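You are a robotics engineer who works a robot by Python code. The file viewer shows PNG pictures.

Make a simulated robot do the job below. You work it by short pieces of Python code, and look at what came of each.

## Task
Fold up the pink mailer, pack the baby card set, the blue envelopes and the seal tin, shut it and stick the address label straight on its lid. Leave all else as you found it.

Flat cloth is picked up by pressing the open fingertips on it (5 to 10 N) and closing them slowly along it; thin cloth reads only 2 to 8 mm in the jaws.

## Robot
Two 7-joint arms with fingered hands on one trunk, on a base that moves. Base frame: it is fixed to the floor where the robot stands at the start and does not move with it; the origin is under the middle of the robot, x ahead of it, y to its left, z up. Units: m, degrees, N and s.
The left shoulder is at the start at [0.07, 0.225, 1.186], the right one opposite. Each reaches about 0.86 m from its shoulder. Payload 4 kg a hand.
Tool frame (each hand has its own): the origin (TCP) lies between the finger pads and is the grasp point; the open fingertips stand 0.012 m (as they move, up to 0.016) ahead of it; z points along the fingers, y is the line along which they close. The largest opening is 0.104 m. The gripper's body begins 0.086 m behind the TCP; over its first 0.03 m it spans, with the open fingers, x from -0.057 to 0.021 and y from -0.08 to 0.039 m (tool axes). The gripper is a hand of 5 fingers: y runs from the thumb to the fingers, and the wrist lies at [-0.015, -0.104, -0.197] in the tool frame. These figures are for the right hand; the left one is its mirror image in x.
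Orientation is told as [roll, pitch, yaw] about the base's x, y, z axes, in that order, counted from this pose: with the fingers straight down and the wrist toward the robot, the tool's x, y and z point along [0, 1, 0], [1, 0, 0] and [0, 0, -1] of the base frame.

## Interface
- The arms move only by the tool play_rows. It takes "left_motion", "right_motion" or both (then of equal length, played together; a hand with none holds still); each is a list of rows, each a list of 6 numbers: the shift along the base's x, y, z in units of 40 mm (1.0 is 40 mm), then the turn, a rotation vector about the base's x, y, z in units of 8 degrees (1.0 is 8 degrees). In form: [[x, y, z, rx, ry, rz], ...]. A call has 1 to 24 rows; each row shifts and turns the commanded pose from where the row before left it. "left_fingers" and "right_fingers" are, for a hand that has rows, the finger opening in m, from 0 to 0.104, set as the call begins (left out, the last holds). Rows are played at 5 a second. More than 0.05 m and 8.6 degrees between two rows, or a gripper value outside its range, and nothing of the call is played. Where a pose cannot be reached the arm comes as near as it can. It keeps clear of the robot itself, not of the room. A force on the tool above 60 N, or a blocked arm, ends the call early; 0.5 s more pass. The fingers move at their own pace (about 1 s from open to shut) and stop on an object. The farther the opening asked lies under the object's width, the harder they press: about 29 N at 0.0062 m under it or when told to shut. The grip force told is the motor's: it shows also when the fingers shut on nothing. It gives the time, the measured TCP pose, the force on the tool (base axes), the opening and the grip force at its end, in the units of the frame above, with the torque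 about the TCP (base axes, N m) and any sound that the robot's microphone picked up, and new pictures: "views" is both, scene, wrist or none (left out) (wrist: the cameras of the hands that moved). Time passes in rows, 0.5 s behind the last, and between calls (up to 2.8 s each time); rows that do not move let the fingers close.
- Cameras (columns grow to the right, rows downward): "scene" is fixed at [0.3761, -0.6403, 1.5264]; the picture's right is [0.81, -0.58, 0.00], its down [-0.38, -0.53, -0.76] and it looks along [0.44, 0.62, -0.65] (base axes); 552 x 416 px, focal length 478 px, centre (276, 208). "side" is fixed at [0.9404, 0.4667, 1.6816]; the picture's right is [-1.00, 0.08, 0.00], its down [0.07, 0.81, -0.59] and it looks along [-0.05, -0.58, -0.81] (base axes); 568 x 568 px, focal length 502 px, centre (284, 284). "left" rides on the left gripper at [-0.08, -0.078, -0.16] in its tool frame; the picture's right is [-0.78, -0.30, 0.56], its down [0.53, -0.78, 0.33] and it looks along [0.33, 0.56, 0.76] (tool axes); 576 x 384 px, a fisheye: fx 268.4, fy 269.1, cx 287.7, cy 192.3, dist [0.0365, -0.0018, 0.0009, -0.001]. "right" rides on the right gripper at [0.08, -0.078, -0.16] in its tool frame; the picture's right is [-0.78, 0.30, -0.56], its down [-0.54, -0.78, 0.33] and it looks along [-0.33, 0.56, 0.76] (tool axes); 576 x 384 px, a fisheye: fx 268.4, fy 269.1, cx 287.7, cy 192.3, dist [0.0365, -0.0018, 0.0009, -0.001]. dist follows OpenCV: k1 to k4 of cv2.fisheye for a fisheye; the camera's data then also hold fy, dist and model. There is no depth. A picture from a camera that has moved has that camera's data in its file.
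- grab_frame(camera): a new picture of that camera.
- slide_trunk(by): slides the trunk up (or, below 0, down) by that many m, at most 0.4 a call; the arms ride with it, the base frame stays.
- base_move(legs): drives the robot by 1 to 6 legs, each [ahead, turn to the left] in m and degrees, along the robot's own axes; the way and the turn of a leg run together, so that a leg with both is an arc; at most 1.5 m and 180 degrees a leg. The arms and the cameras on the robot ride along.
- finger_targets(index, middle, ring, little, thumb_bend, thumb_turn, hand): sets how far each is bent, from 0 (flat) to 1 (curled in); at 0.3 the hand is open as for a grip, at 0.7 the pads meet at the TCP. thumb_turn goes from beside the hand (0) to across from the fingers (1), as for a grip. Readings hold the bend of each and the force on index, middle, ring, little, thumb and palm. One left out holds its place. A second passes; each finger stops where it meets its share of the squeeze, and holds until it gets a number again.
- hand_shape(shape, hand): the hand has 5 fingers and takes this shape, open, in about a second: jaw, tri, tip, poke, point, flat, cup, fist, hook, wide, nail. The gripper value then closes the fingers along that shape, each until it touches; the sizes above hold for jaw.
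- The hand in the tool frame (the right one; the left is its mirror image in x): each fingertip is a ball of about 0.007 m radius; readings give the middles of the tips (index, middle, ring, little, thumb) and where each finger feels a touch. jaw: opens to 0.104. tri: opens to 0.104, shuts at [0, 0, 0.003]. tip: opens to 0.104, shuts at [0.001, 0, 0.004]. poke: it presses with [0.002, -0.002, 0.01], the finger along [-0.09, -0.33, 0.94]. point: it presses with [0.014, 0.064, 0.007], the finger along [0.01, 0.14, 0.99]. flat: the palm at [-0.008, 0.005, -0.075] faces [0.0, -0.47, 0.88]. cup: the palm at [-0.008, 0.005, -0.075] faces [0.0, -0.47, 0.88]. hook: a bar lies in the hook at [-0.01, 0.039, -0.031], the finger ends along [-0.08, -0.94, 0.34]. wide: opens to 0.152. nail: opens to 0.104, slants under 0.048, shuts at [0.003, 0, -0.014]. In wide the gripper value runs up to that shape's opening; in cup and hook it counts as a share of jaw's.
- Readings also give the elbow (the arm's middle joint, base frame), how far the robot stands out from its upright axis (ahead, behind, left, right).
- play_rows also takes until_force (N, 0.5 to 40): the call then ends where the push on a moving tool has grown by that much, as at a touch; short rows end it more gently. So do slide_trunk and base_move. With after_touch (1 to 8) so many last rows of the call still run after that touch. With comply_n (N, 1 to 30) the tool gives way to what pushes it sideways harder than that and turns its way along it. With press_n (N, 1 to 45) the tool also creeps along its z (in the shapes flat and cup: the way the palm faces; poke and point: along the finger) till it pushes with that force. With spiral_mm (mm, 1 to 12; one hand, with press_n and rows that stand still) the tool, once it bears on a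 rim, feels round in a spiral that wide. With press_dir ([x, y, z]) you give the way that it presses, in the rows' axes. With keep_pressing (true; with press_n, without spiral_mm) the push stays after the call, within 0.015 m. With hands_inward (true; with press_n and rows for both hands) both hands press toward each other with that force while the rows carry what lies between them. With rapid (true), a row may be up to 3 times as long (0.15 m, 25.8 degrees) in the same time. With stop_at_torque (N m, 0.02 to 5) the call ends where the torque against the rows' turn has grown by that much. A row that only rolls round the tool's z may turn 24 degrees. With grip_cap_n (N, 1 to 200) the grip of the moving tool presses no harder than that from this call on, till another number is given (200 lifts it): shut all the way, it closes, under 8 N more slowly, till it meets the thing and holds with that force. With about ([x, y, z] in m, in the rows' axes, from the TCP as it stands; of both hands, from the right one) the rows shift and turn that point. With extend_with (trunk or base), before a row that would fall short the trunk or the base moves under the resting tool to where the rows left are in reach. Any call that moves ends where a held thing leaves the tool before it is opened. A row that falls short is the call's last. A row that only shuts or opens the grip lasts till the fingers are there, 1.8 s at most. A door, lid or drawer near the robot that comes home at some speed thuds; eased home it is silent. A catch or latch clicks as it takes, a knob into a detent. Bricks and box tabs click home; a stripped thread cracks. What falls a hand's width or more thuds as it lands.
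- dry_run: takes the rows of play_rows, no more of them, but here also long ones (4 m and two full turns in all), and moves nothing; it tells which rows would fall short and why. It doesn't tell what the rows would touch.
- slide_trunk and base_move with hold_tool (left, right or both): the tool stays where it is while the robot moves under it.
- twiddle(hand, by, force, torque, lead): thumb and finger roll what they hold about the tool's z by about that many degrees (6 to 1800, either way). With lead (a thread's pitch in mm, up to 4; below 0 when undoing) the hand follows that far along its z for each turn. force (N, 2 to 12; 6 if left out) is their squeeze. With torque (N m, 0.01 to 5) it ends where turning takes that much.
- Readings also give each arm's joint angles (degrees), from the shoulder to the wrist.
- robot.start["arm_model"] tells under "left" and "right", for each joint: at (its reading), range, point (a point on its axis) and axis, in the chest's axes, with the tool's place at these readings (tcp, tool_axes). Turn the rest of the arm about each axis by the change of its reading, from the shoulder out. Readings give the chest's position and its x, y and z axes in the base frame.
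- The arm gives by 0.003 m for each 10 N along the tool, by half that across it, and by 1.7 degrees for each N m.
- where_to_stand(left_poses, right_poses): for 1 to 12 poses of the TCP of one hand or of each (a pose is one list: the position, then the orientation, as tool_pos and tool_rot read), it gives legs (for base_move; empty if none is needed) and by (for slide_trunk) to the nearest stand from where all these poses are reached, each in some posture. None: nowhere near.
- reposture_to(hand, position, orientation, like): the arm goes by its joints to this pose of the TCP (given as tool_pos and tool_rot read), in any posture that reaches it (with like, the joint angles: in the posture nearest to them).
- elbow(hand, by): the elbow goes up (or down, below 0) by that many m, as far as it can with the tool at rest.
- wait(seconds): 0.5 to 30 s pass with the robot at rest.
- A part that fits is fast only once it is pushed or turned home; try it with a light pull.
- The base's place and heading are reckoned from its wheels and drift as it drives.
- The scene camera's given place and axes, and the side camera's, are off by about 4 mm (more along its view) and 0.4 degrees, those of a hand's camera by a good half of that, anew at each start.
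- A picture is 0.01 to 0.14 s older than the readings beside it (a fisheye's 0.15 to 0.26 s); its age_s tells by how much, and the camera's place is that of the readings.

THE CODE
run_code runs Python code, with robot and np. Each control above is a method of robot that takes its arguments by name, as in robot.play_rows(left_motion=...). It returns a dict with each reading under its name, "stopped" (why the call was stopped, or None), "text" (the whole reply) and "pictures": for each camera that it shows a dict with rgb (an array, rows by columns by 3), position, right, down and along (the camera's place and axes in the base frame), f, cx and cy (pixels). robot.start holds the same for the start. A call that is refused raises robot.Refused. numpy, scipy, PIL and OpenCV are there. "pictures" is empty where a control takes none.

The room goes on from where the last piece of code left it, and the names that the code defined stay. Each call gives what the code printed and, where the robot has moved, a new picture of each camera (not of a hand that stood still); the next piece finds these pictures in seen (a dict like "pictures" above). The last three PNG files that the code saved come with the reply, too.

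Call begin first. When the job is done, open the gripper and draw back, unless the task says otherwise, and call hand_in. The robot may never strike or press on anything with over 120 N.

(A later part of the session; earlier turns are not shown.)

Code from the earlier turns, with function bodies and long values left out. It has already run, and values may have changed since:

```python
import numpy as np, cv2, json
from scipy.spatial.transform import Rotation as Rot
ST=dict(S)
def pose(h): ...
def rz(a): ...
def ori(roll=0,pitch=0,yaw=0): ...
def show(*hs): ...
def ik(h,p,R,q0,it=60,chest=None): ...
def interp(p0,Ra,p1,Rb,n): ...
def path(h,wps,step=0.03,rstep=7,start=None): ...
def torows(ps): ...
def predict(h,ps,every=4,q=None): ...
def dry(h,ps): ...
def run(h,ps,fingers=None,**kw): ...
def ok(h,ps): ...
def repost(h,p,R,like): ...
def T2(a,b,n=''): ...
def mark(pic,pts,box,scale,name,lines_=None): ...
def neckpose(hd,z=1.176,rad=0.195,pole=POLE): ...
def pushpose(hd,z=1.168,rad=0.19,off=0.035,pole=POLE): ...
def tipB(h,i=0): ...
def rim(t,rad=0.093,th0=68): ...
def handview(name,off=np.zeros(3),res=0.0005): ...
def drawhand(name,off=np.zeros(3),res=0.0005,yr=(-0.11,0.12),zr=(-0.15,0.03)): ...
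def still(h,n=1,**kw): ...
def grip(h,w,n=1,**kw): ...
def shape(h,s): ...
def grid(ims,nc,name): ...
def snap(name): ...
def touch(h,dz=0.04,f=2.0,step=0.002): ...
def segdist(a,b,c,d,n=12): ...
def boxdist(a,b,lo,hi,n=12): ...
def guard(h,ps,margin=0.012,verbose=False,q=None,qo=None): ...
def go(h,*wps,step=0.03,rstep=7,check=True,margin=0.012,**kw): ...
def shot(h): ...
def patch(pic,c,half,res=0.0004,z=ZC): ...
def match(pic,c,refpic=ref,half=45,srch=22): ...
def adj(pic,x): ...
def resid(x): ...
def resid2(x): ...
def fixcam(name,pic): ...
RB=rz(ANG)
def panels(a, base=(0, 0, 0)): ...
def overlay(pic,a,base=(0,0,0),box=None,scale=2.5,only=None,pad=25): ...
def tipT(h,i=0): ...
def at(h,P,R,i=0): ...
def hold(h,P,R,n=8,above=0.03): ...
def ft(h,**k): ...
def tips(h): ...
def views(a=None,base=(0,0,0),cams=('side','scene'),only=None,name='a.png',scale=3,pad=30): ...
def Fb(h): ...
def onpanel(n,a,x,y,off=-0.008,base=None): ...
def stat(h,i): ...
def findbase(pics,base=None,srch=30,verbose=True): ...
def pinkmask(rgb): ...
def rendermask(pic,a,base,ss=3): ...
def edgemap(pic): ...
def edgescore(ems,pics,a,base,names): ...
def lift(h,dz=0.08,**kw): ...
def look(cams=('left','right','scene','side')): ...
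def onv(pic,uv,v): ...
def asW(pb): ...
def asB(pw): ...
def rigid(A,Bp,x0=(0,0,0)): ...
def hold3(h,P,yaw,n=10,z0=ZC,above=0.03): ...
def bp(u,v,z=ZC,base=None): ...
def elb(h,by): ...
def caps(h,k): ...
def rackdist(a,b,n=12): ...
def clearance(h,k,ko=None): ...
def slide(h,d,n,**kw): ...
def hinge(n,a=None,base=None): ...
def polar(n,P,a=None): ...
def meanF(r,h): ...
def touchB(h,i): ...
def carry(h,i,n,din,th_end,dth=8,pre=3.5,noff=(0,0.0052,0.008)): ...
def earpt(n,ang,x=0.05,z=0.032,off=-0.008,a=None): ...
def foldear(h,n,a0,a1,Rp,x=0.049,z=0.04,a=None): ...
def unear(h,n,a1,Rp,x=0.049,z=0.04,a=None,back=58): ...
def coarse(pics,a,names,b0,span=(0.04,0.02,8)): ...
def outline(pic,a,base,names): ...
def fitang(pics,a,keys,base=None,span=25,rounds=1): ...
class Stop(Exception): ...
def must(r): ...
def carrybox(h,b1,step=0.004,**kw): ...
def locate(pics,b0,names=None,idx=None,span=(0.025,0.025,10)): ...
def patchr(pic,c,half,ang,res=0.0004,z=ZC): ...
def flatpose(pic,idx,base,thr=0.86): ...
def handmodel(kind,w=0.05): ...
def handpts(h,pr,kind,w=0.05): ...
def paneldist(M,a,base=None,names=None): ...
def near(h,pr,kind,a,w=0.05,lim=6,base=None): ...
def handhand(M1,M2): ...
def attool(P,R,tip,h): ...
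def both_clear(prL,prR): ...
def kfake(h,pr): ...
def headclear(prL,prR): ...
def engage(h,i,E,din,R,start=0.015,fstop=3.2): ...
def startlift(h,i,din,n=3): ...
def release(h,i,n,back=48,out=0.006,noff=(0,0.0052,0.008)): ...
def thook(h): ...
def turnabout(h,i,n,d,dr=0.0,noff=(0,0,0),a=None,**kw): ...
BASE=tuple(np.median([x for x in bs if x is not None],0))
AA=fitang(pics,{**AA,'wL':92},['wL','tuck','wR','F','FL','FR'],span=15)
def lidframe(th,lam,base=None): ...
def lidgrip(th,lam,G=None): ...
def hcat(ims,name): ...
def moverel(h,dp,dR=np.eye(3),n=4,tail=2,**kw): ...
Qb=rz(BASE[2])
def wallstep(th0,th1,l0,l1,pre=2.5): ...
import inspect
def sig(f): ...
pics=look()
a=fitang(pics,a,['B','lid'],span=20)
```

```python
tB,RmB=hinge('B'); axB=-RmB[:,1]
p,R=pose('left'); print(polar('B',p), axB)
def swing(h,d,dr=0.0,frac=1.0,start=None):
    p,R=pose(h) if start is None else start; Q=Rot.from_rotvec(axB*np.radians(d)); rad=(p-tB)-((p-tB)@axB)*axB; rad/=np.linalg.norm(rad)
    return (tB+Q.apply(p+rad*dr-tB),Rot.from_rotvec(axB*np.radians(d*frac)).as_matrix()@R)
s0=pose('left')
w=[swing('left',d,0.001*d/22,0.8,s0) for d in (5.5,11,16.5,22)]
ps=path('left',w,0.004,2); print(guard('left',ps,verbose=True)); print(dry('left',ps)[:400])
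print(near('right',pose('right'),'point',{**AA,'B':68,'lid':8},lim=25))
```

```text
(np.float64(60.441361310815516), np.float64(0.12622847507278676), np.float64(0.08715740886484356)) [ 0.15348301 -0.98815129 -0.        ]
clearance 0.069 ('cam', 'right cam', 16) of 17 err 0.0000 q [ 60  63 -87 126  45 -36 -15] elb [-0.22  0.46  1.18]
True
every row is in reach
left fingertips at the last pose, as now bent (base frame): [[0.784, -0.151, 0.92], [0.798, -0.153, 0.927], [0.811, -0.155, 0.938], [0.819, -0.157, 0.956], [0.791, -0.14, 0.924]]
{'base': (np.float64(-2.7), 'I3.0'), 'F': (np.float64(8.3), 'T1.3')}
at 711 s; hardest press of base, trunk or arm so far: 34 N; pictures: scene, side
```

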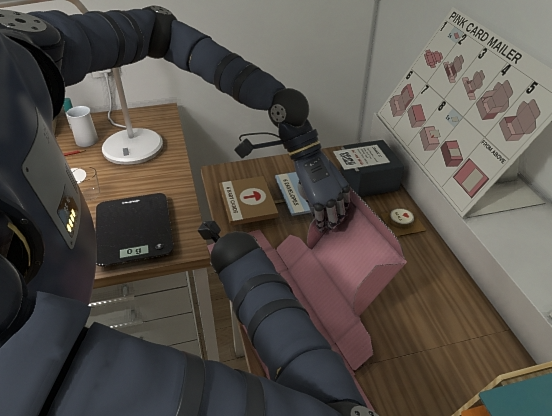

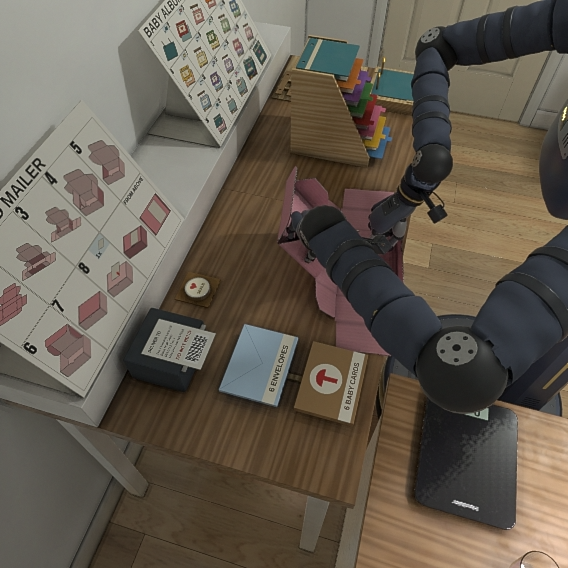

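```python
def mv(h,pr,n=5,tail=3,**kw):
    p,R=pose(h); r=moverel(h,pr[0]-p,pr[1]@R.T,n=n,tail=tail,**kw); return r
def rep(r):
    print('L',np.round(meanF(r,'left')@Qb,1),'M',np.round(np.array(ST['left_moment'])@RB@Qb,2),'R',np.round(meanF(r,'right')@Qb,1),np.round(tipB('right'),4),np.round(polar('B',pose('left')[0]),4))
r=must(mv('left',swing('left',0,0.003,0,s0))); rep(r)
for d,dr in((7,0.004),(14,0.005),(22,0.006)):
    r=must(mv('left',swing('left',d,dr,0.8,s0))); rep(r)
    if np.linalg.norm(meanF(r,'left'))>6: break
pics=look(); a=fitang(pics,{**AA,'B':65,'lid':0},['B','lid'],span=20,rounds=2)
hcat([overlay(p,a,BASE,scale=2) for p in pics[:2]],'a.png')
```

```text
L [ 1.6 -2.   1.1] M [ 0.02 -0.07 -0.06] R [-1.5  0.4 15.8] [-0.0397  0.0055  0.8075] [60.714   0.1273  0.0877]
L [ 0.9 -1.4 -1.3] M [-0.03 -0.02 -0.06] R [-1.5  0.5 15.5] [-0.0396  0.0057  0.8075] [68.2093  0.1306  0.0872]
L [ 1.7 -0.9 -0.4] M [ 0.02 -0.09 -0.08] R [-1.7 -0.2 16. ] [-0.0399  0.0053  0.8076] [74.1231  0.1302  0.087 ]
L [ 0.7 -1.9 -3.4] M [ 0.05 -0.03 -0.06] R [-1.4  0.2 15.9] [-0.0398  0.0055  0.8075] [82.4556  0.1312  0.0875]
{'B': 69.0, 'lid': -2.0}
at 719 s; hardest press of base, trunk or arm so far: 34 N; pictures: scene, left, side, a.png
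```

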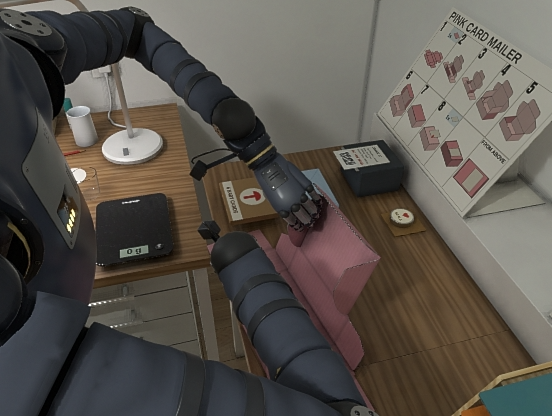

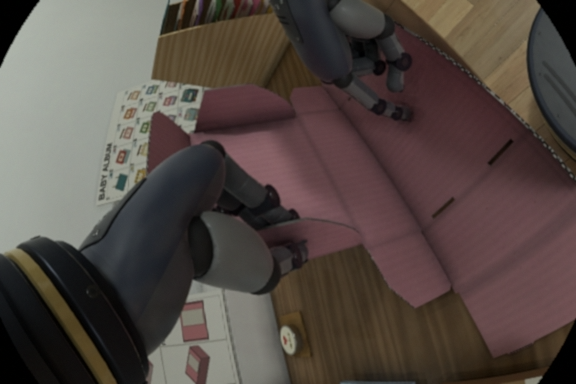

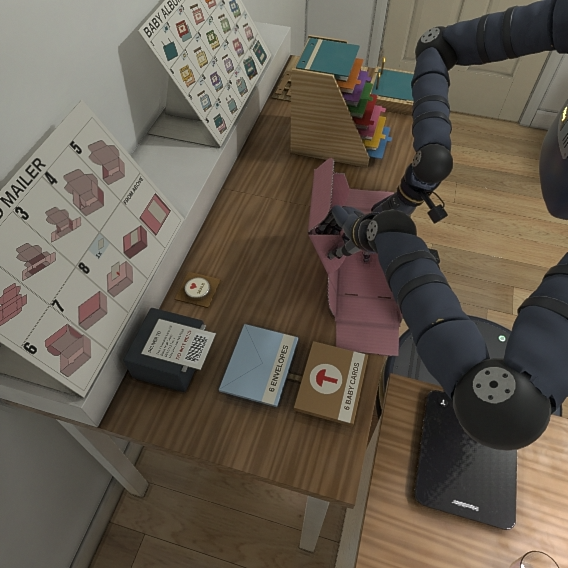

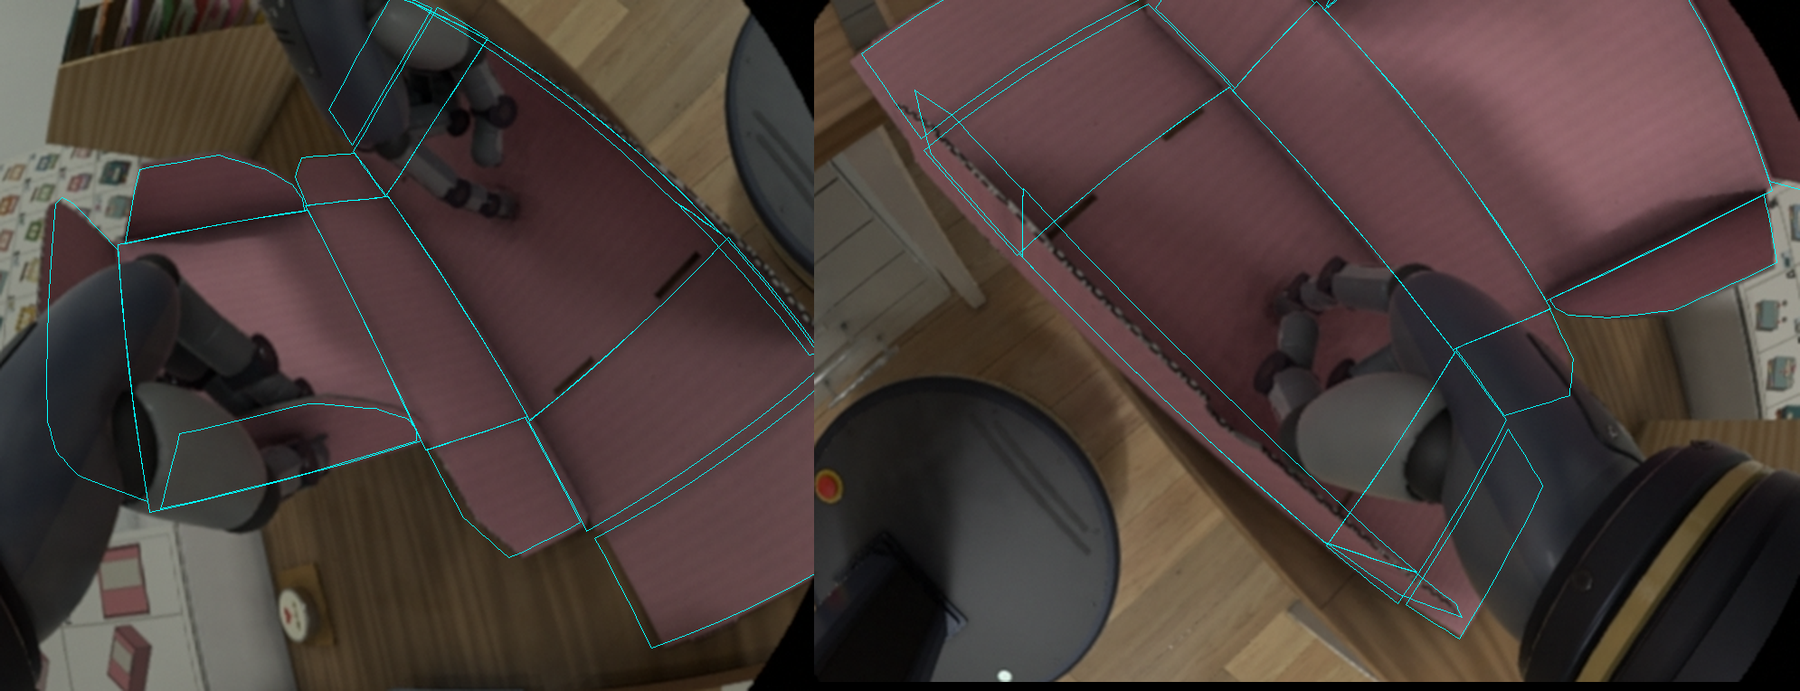

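```python
s1=pose('left')
for d in(-13,-26,-38):
    pr=swing('left',d,-0.0005,0.85,s1)
    assert guard('left',path('left',[pr],0.01,4))
    r=must(mv('left',pr,n=6)); rep(r)
pics=look(); a=fitang(pics,{**AA,'B':33,'lid':-2},['B','lid'],span=20,rounds=2)
hcat([overlay(p,a,BASE,scale=2) for p in pics[:2]],'a.png'); show('left')
```

```text
L [-0.2 -1.3 -1.4] M [ 0.03  0.03 -0.06] R [-1.9 -0.1 15.7] [-0.0403  0.0052  0.8076] [69.1438  0.1312  0.0879]
L [-0.9 -0.7 -0.9] M [ 0.01  0.06 -0.04] R [-1.8 -0.4 16.1] [-0.0403  0.005   0.8081] [56.022   0.1296  0.0866]
L [-1.9 -0.5 -1.1] M [ 0.01  0.06 -0.04] R [-1.  -0.2 15.3] [-0.0395  0.0051  0.8071] [44.9173  0.13    0.0862]
{'B': 33.0, 'lid': -3.0}
left p [0.0981 0.1143 0.8931] rpy [ -3.3  -0.2 -80.9] F [-1.6 -1.7 -1.1] w 0.0 ff [13.4, 3.0, 2.3, 0.9, 18.7, 0.0] q [ 68  45 -86  84 109 -54 -55]
at 726 s; hardest press of base, trunk or arm so far: 34 N; pictures: scene, right, left, side, a.png
```

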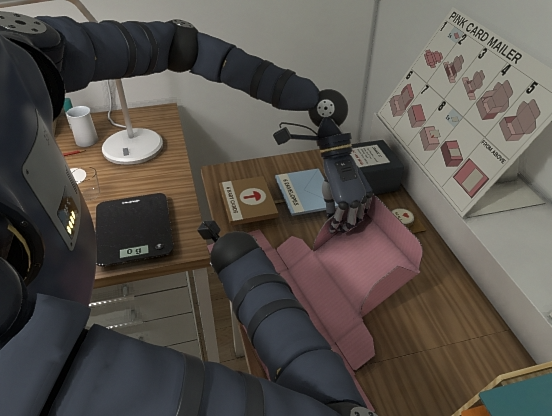

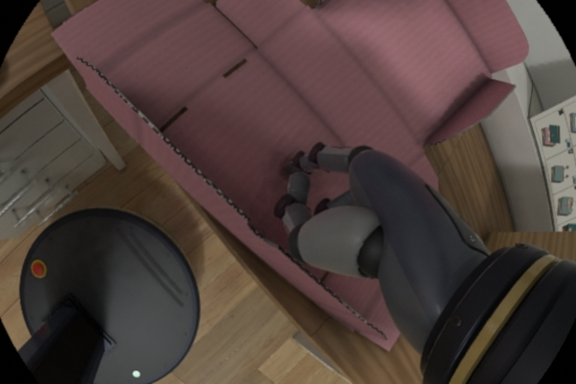

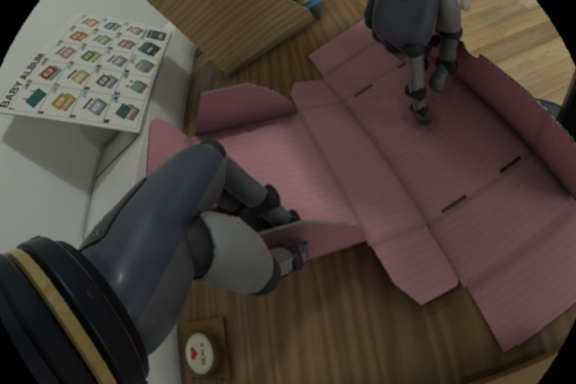

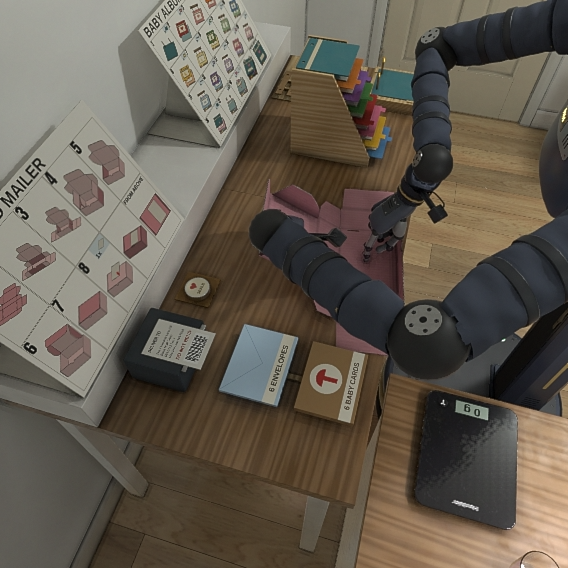

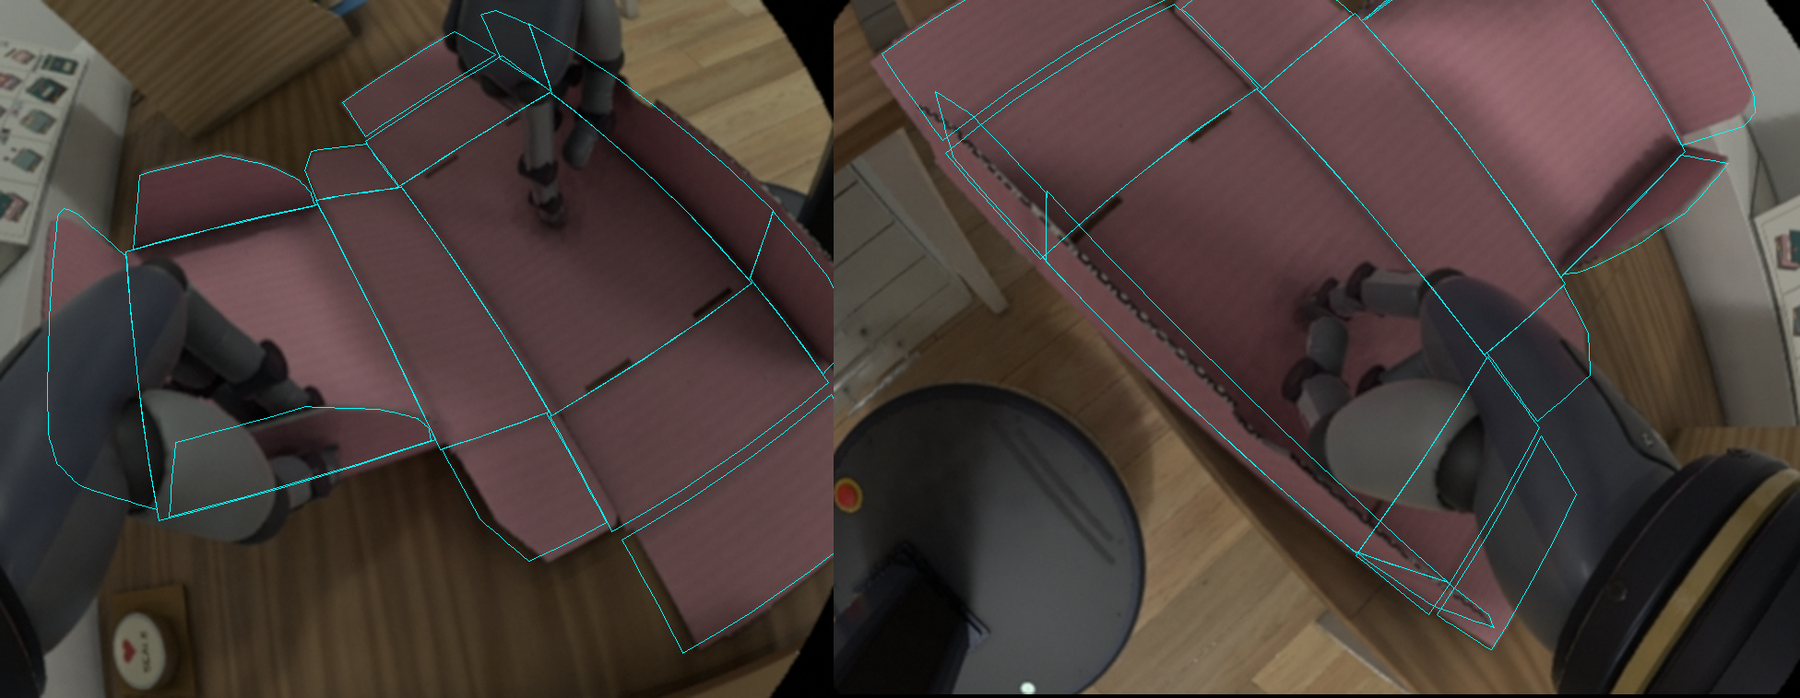

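```python
grip('left',0.035,6)
p,R=pose('left')
go('left',(p+Qb@np.array([-0.025,0,0.07]),None),step=0.01)
go('left',(pose('left')[0]+[-0.01,0,0.03],ori(0,0,-55)),step=0.02)
pics=look(); a=fitang(pics,{**AA,'B':25,'lid':-6},['B','lid','tuck','wL','wR'],span=18,rounds=2)
hcat([overlay(p,a,BASE,scale=2) for p in pics[:2]],'a.png'); show('left'); print(Fb('right'))
```

```text
{'B': 34.0, 'lid': -4.0, 'tuck': 60.0, 'wL': 88.0, 'wR': 97.0}
left p [0.0655 0.112  0.9957] rpy [  0.3   0.1 -54.9] F [-0.4 -0.1 -0.9] w 0.0338 ff [0.0, 0.0, 0.1, 0.1, 0.0, 0.1] q [ 79  58 -89 112  82 -48   0]
[-2.3  0.9 17. ]
at 732 s; hardest press of base, trunk or arm so far: 34 N; pictures: scene, left, side, a.png
```

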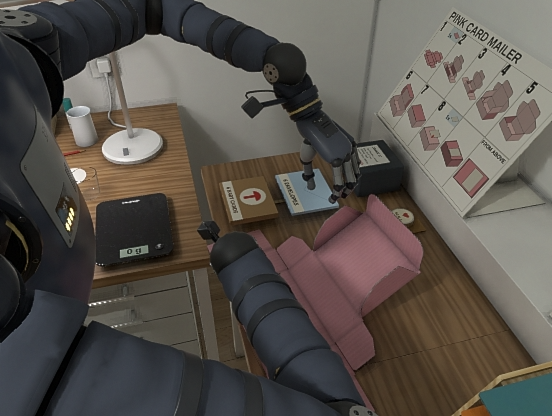

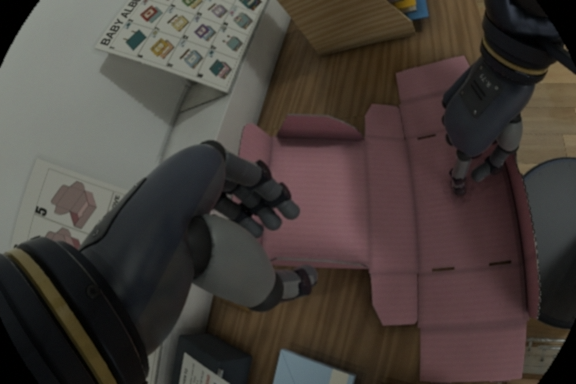

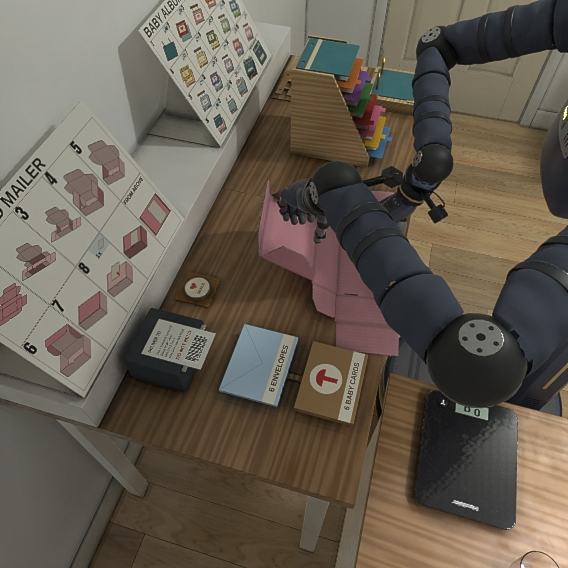

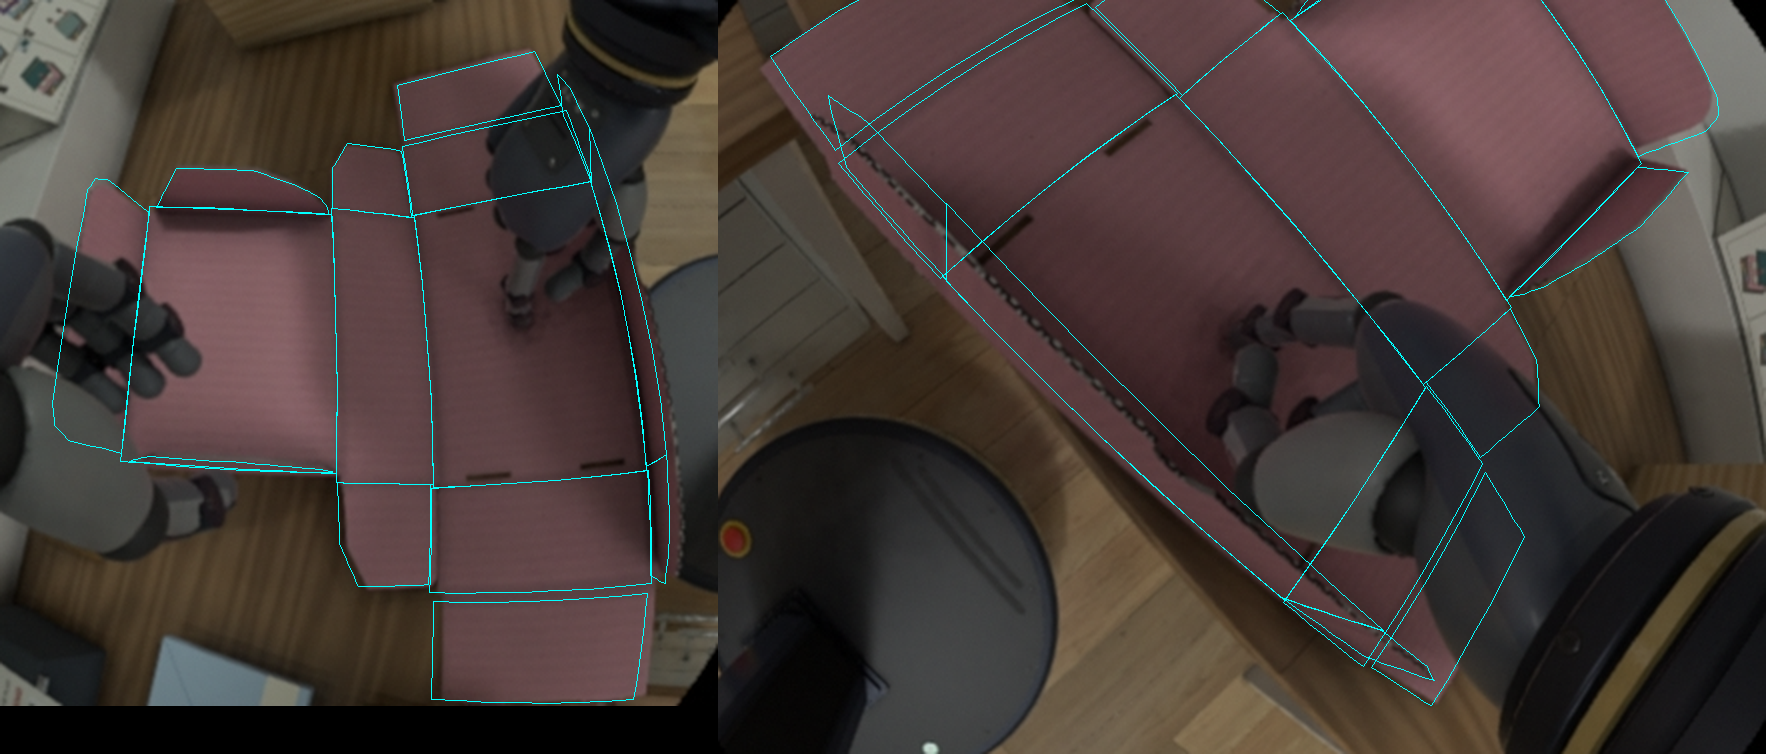

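```python
try: print(findbase(pics[:2]))
except Exception as e: print(e)
def fitall(pics,a,base,keys,names=None,iters=2,sb=(0.004,0.004,2),sa=6):
    ems=[np.minimum(edgemap(p),0.7) for p in pics]; a=dict(a); b=list(base); names=names or list(panels(a).keys())
    for it in range(iters):
        for j in range(3):
            c=[(edgescore(ems,pics,a,tuple(b[:j]+[b[j]+d]+b[j+1:]),names),b[j]+d) for d in np.linspace(-sb[j],sb[j],17)]; b[j]=float(max(c)[1])
        for k in keys:
            c=[(edgescore(ems,pics,{**a,k:a.get(k,0)+d},tuple(b),names),a.get(k,0)+d) for d in np.arange(-sa,sa+0.1,1)]; a[k]=float(max(c)[1])
    print(np.round(b,4),{k:a[k] for k in keys}); return a,tuple(b)
a2,b2=fitall(pics,a,BASE,['B','lid','tuck','wL','wR','F'],iters=3)
hcat([overlay(p,a2,b2,scale=2) for p in pics[:2]],'a.png')
```

```text
few slots [] []
(np.float64(-0.044320270752037934), np.float64(0.004854543306840193), np.float64(8.828826329826958))
[-4.48000e-02  2.90000e-03  1.00788e+01] {'B': 34.0, 'lid': -4.0, 'tuck': 60.0, 'wL': 85.0, 'wR': 95.0, 'F': 91.0}
at 732 s; hardest press of base, trunk or arm so far: 34 N; pictures: a.png
```

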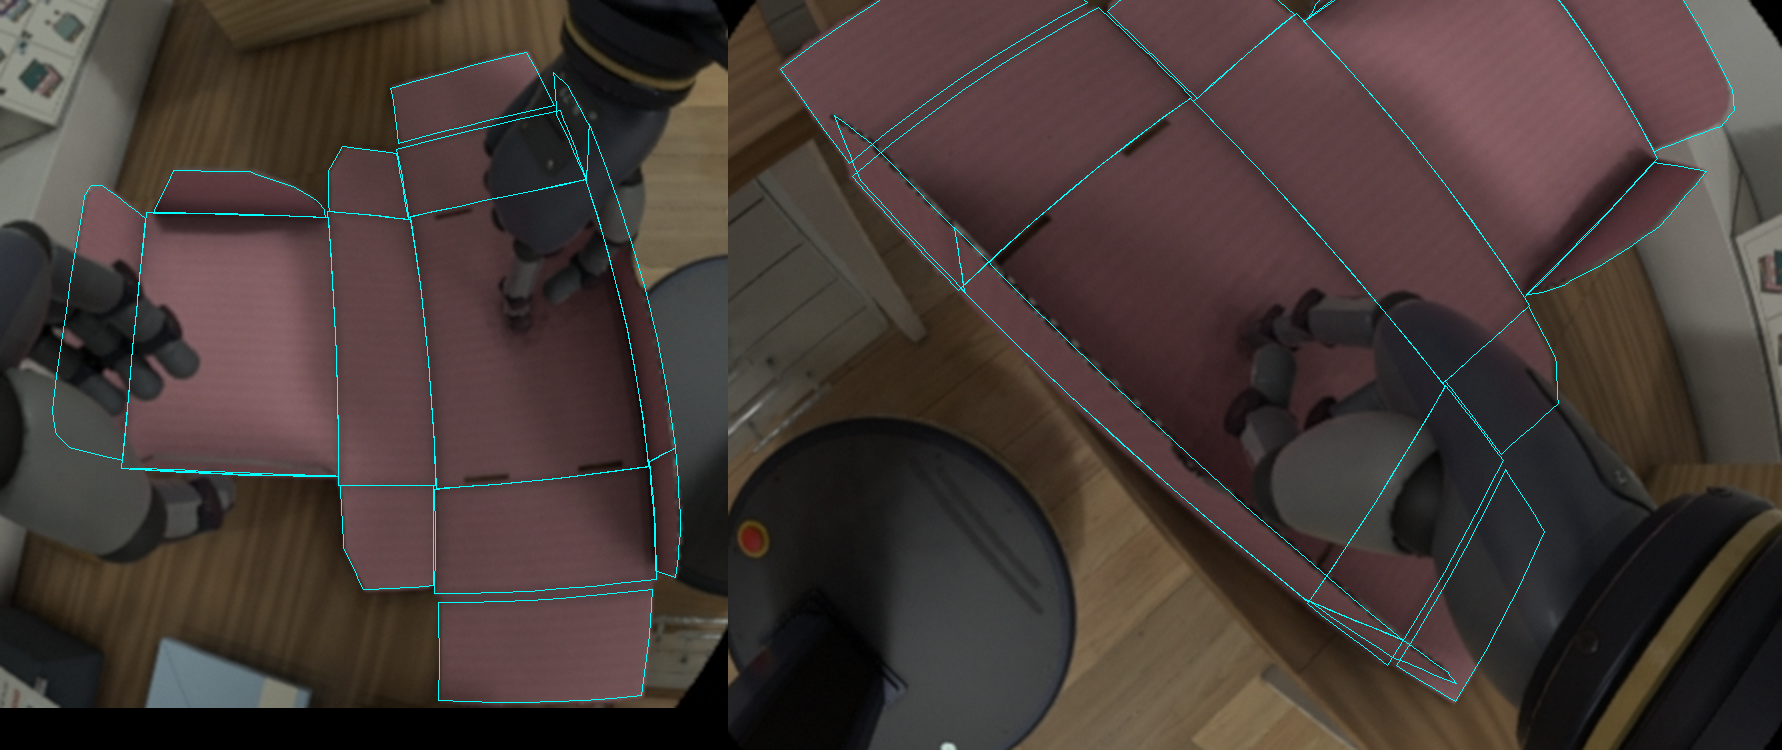

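```python
BASE=b2; AA.update({k:a2[k] for k in ['B','lid','tuck','wL','wR','F']}); Qb=rz(BASE[2]); tB,RmB=hinge('B'); axB=-RmB[:,1]
def tuckpose(B,lam,v=0.0,up=0.014,pitch=0,yaw=-3):
    a={**AA,'B':B,'lid':lam-B}; (Rm,t),_=panels(a,BASE)['tuck']
    R=ori(0,pitch,0); R=rz(BASE[2]+yaw)@R
    return (t+Qb@np.array([0,v,0])-R[:,2]*up,R)
seq=[(34,30),(25,13),(16,-4),(30,-10),(50,-12),(70,-12),(92,-12),(115,10),(137,32)]
q=ST['left_joint angles']
for B,lam in seq:
    pr=tuckpose(B,lam); a={**AA,'B':B,'lid':lam-B,'tuck':90-lam}
    print(B,lam,np.round(pr[0],3),both_clear(pr,pose('right'))[:5],near('right',pose('right'),'point',a,lim=15), handhand(handpts('left',pr,'jaw',0.004),handpts('right',pose('right'),'point')))
print(near('left',tuckpose(34,30),'jaw',AA,w=0.035,lim=15))
```

```text
34 30 [0.181 0.043 0.915] (78, ('palm', 'table'), np.float64(0.0001), np.float64(0.0), [69, 27, -87, 89, 35, -73, 78]) {'base': (np.float64(-1.9), 'I3.0'), 'F': (np.float64(11.2), 'T1.0')} 184
25 13 [0.199 0.046 0.871] (78, ('palm', 'table'), np.float64(0.0001), np.float64(0.0), [65, 24, -87, 81, 32, -66, 76]) {'base': (np.float64(-1.9), 'I3.0'), 'F': (np.float64(11.2), 'T1.0')} 182
16 -4 [0.205 0.047 0.824] (78, ('palm', 'table'), np.float64(0.0), np.float64(0.0), [61, 21, -86, 73, 29, -61, 75]) {'base': (np.float64(-1.9), 'I3.0'), 'F': (np.float64(11.2), 'T1.0')} 172
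30 -10 [0.198 0.046 0.825] (78, ('palm', 'table'), np.float64(0.0), np.float64(0.0), [60, 22, -86, 75, 28, -62, 76]) {'base': (np.float64(-1.9), 'I3.0'), 'F': (np.float64(11.2), 'T1.0')} 165
50 -12 [0.183 0.043 0.837] (78, ('palm', 'table'), np.float64(0.0), np.float64(0.0), [61, 24, -87, 81, 28, -65, 78]) {'base': (np.float64(-1.9), 'I3.0'), 'F': (np.float64(11.2), 'T1.0')} 155
70 -12 [0.164 0.04  0.848] (78, ('palm', 'table'), np.float64(0.0), np.float64(0.0), [61, 25, -87, 86, 27, -69, 80]) {'base': (np.float64(-1.9), 'I3.0'), 'F': (np.float64(11.2), 'T1.0')} 141
92 -12 [0.141 0.036 0.852] (78, ('palm', 'table'), np.float64(0.0), np.float64(0.0), [60, 27, -87, 92, 26, -72, 82]) {'base': (np.float64(-1.9), 'I3.0'), 'F': (np.float64(11.2), 'T1.0')} 122
115 10 [0.117 0.032 0.895] (78, ('palm', 'table'), np.float64(0.0), np.float64(0.0), [64, 29, -87, 101, 29, -79, 85]) {'base': (np.float64(-1.9), 'I3.0'), 'F': (np.float64(11.2), 'T1.0')} 118
137 32 [0.081 0.025 0.926] (67, ('cam', 'right fore2'), np.float64(0.0001), np.float64(0.0), [66, 31, -88, 111, 30, -87, 89]) {'base': (np.float64(-1.9), 'I3.0'), 'F': (np.float64(11.2), 'T1.0'), 'B': (np.float64(5.6), 'I1.2'), 'lid': (np.float64(5.6), 'I1.2')} 99
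{'lid': (np.float64(13.3), 'T3.0')}
at 732 s; hardest press of base, trunk or arm so far: 34 N; pictures: none, as the robot has not moved
```

```python
shape('left','tri'); grip('left',0.036,5,grip_cap_n=15)
pr=tuckpose(34,30)
go('left',(pr[0]+[-0.05,0.02,0.085],None),(pr[0]+[0,0,0.075],pr[1]),step=0.02)
must(go('left',pr,step=0.008,until_force=2.5))
pics=look(); tips('left'); print(Fb('left'),ST['left_finger forces'])
hcat([overlay(p,AA,BASE,scale=2) for p in pics[:2]],'a.png')
```

```text
left [0.56, 0.56, 0.95, 0.97, 0.55, 1.0] [[-8, 25, 4], [9, 25, 4], [26, -8, -56], [36, -9, -62], [0, -26, 2]]
[-0.  -0.4  0.3] [0.0, 0.1, 0.1, 0.0, 0.0, 0.0]
at 743 s; hardest press of base, trunk or arm so far: 34 N; pictures: scene, left, side, a.png
```

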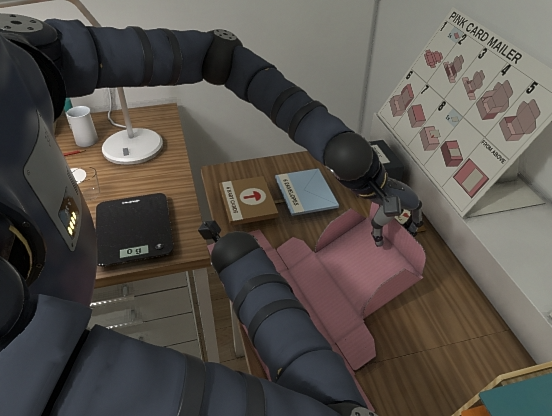

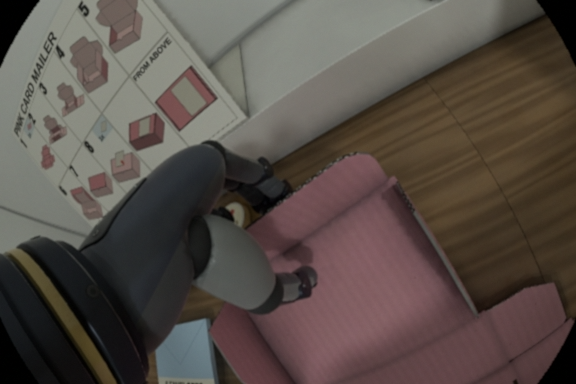

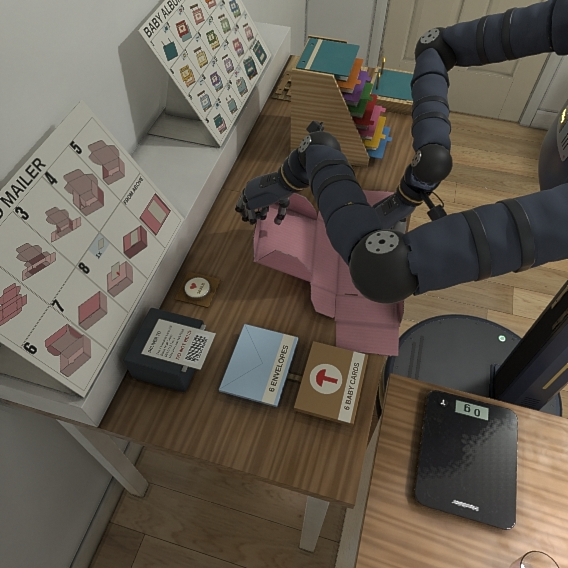

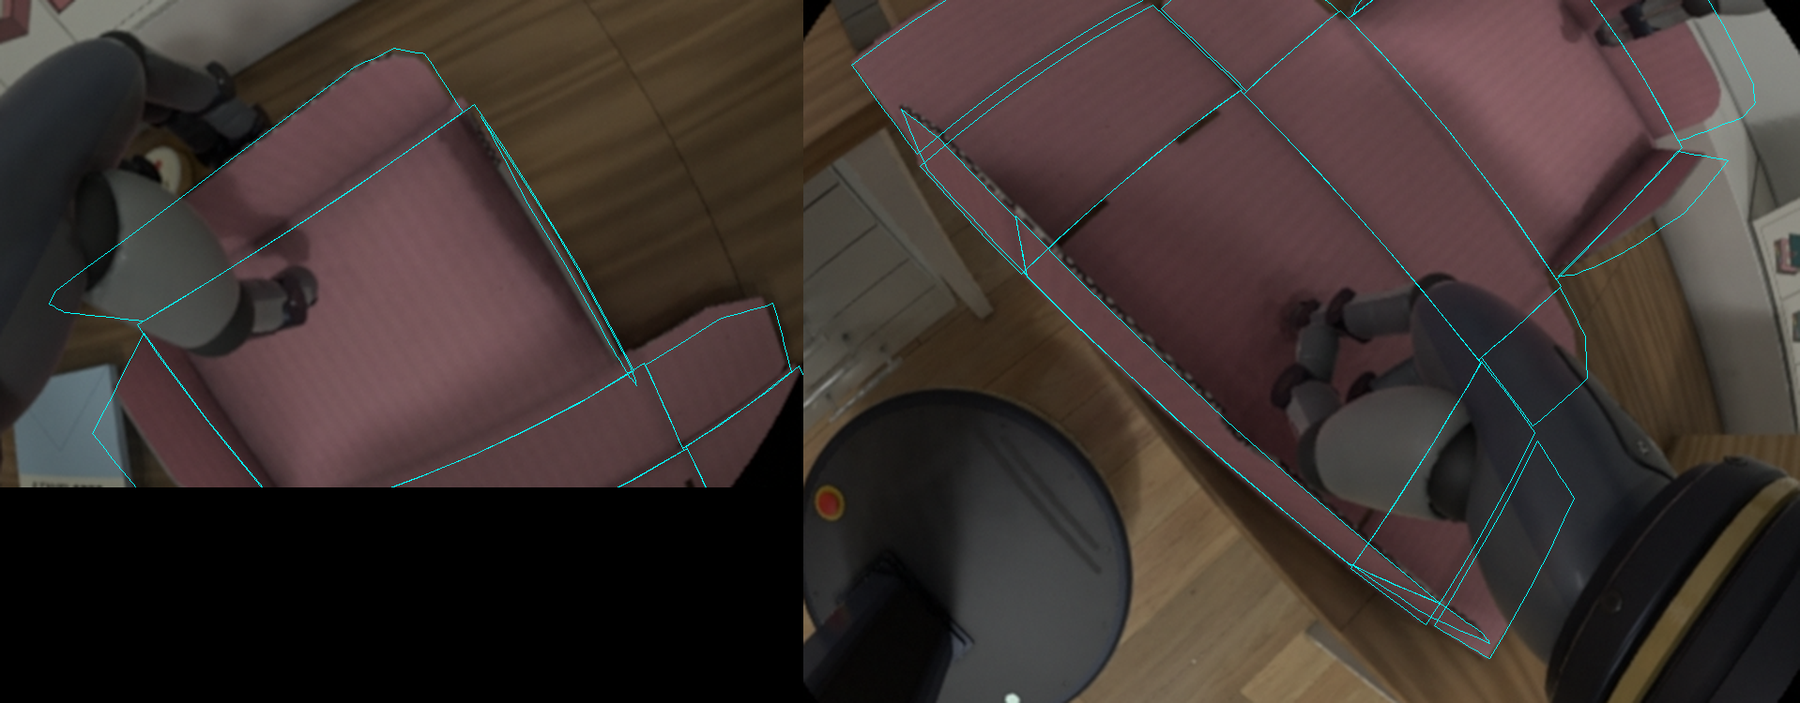

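```python
lift('left',0.075); shape('left','jaw'); grip('left',0.036,5,grip_cap_n=15)
pics=look(); a2=fitang(pics,AA,['B','lid','tuck'],span=8,rounds=2); AA.update(a2)
pr=tuckpose(AA['B'],AA['B']+AA['lid'],yaw=-6)
go('left',(pr[0]+[0,0,0.07],pr[1]),step=0.02)
must(go('left',pr,step=0.008,until_force=2.5))
pics=look(); tips('left'); print(Fb('left'),ST['left_finger forces'])
hcat([overlay(p,AA,BASE,scale=2) for p in pics[:2]],'a.png')
```

```text
{'B': 30.0, 'lid': -4.0, 'tuck': 64.0}
left [0.56, 0.56, 0.56, 0.56, 0.56, 1.0] [[-6, 25, 4], [11, 25, 4], [28, 26, -1], [43, 28, -13], [1, -26, 4]]
[-0.4  0.7 -0.6] [0.1, 0.0, 0.1, 0.0, 0.0, 0.0]
at 754 s; hardest press of base, trunk or arm so far: 34 N; pictures: scene, left, side, a.png
```

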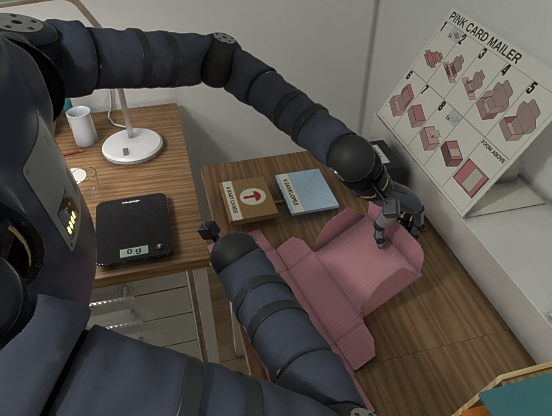

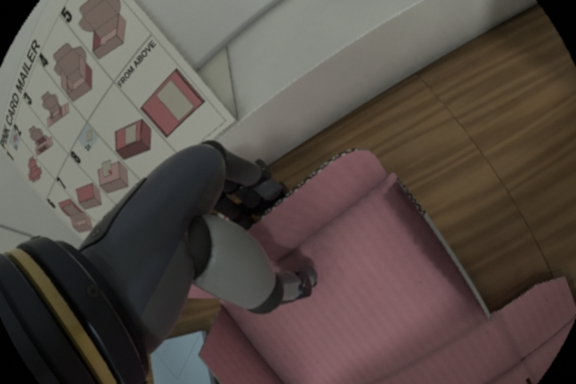

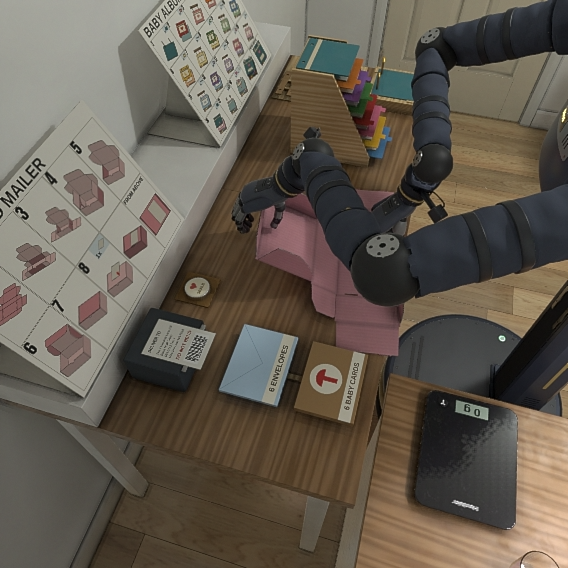

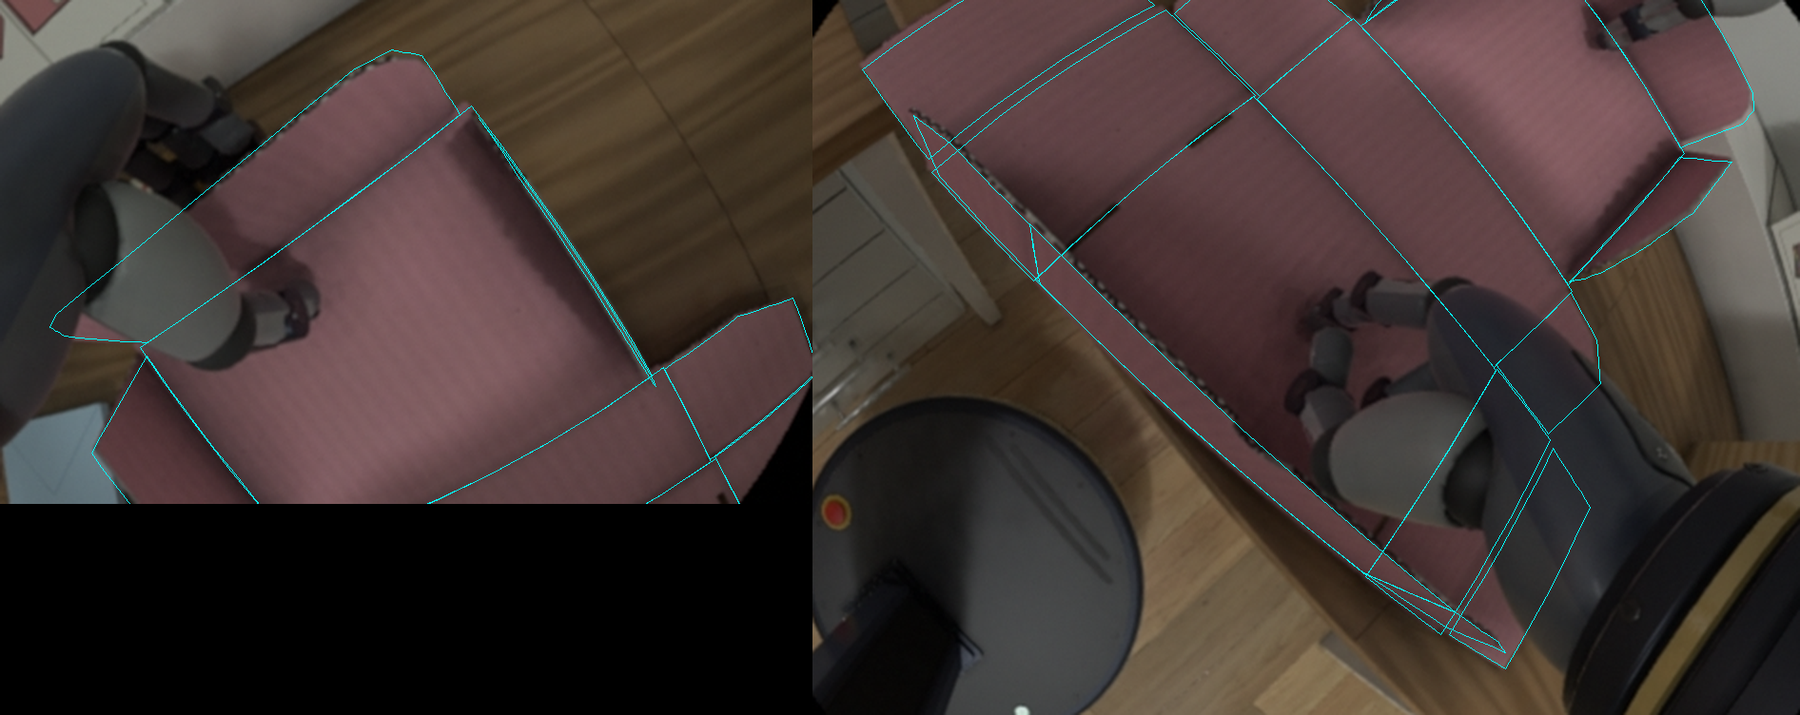

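```python
r=grip('left',0.0,8,grip_cap_n=15); rep(r); print(ST['left_finger forces'])
def tstep(B0,l0,B1,l1,pre=None,p0=0,p1=0,n=6):
    a,b=tuckpose(B0,l0,yaw=-6,pitch=p0),tuckpose(B1,l1,yaw=-6,pitch=p1); kw={}
    if pre:
        d=(a[0]+b[0])/2-tB; d-=(d@axB)*axB; d/=np.linalg.norm(d); kw=dict(press_n=pre,press_dir=[float(x) for x in RB@-d])
    r=must(moverel('left',b[0]-a[0],b[1]@a[1].T,n=n,tail=3,**kw)); print(B1,l1,end=' '); rep(r); return r
tstep(30,26,23,11,1.5); tstep(23,11,17,-4,1.5)
pics=look(); a=fitang(pics,{**AA,'B':17,'lid':-21,'tuck':94},['B','lid','tuck'],span=14,rounds=2)
hcat([overlay(p,a,BASE,scale=2) for p in pics[:2]],'a.png'); print(pose('left')[0]-tuckpose(17,-4)[0])
```

```text
L [ 1.1 -0.1  0.7] M [ 0.05  0.   -0.14] R [-0.5  0.9 15.9] [-0.0398  0.0047  0.8066] [ 3.02988e+01  1.99800e-01 -4.00000e-04]
[7.3, 5.4, 3.3, 0.0, 13.8, 0.0]
23 11 L [ 0.4 -0.3  0.5] M [-0.02  0.04 -0.08] R [-0.1  0.6 15.9] [-0.0399  0.0047  0.8067] [1.86289e+01 1.99700e-01 1.10000e-03]
17 -4 L [ 0.9 -1.7  1.3] M [-0.13  0.23 -0.08] R [-0.6  0.7 15.6] [-0.0397  0.0051  0.8072] [ 7.6082e+00  1.9640e-01 -2.0000e-04]
{'B': 16.0, 'lid': -19.0, 'tuck': 87.0}
[0.00618001 0.00085454 0.00246323]
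at 762 s; hardest press of base, trunk or arm so far: 34 N; pictures: scene, right, left, side, a.png
```

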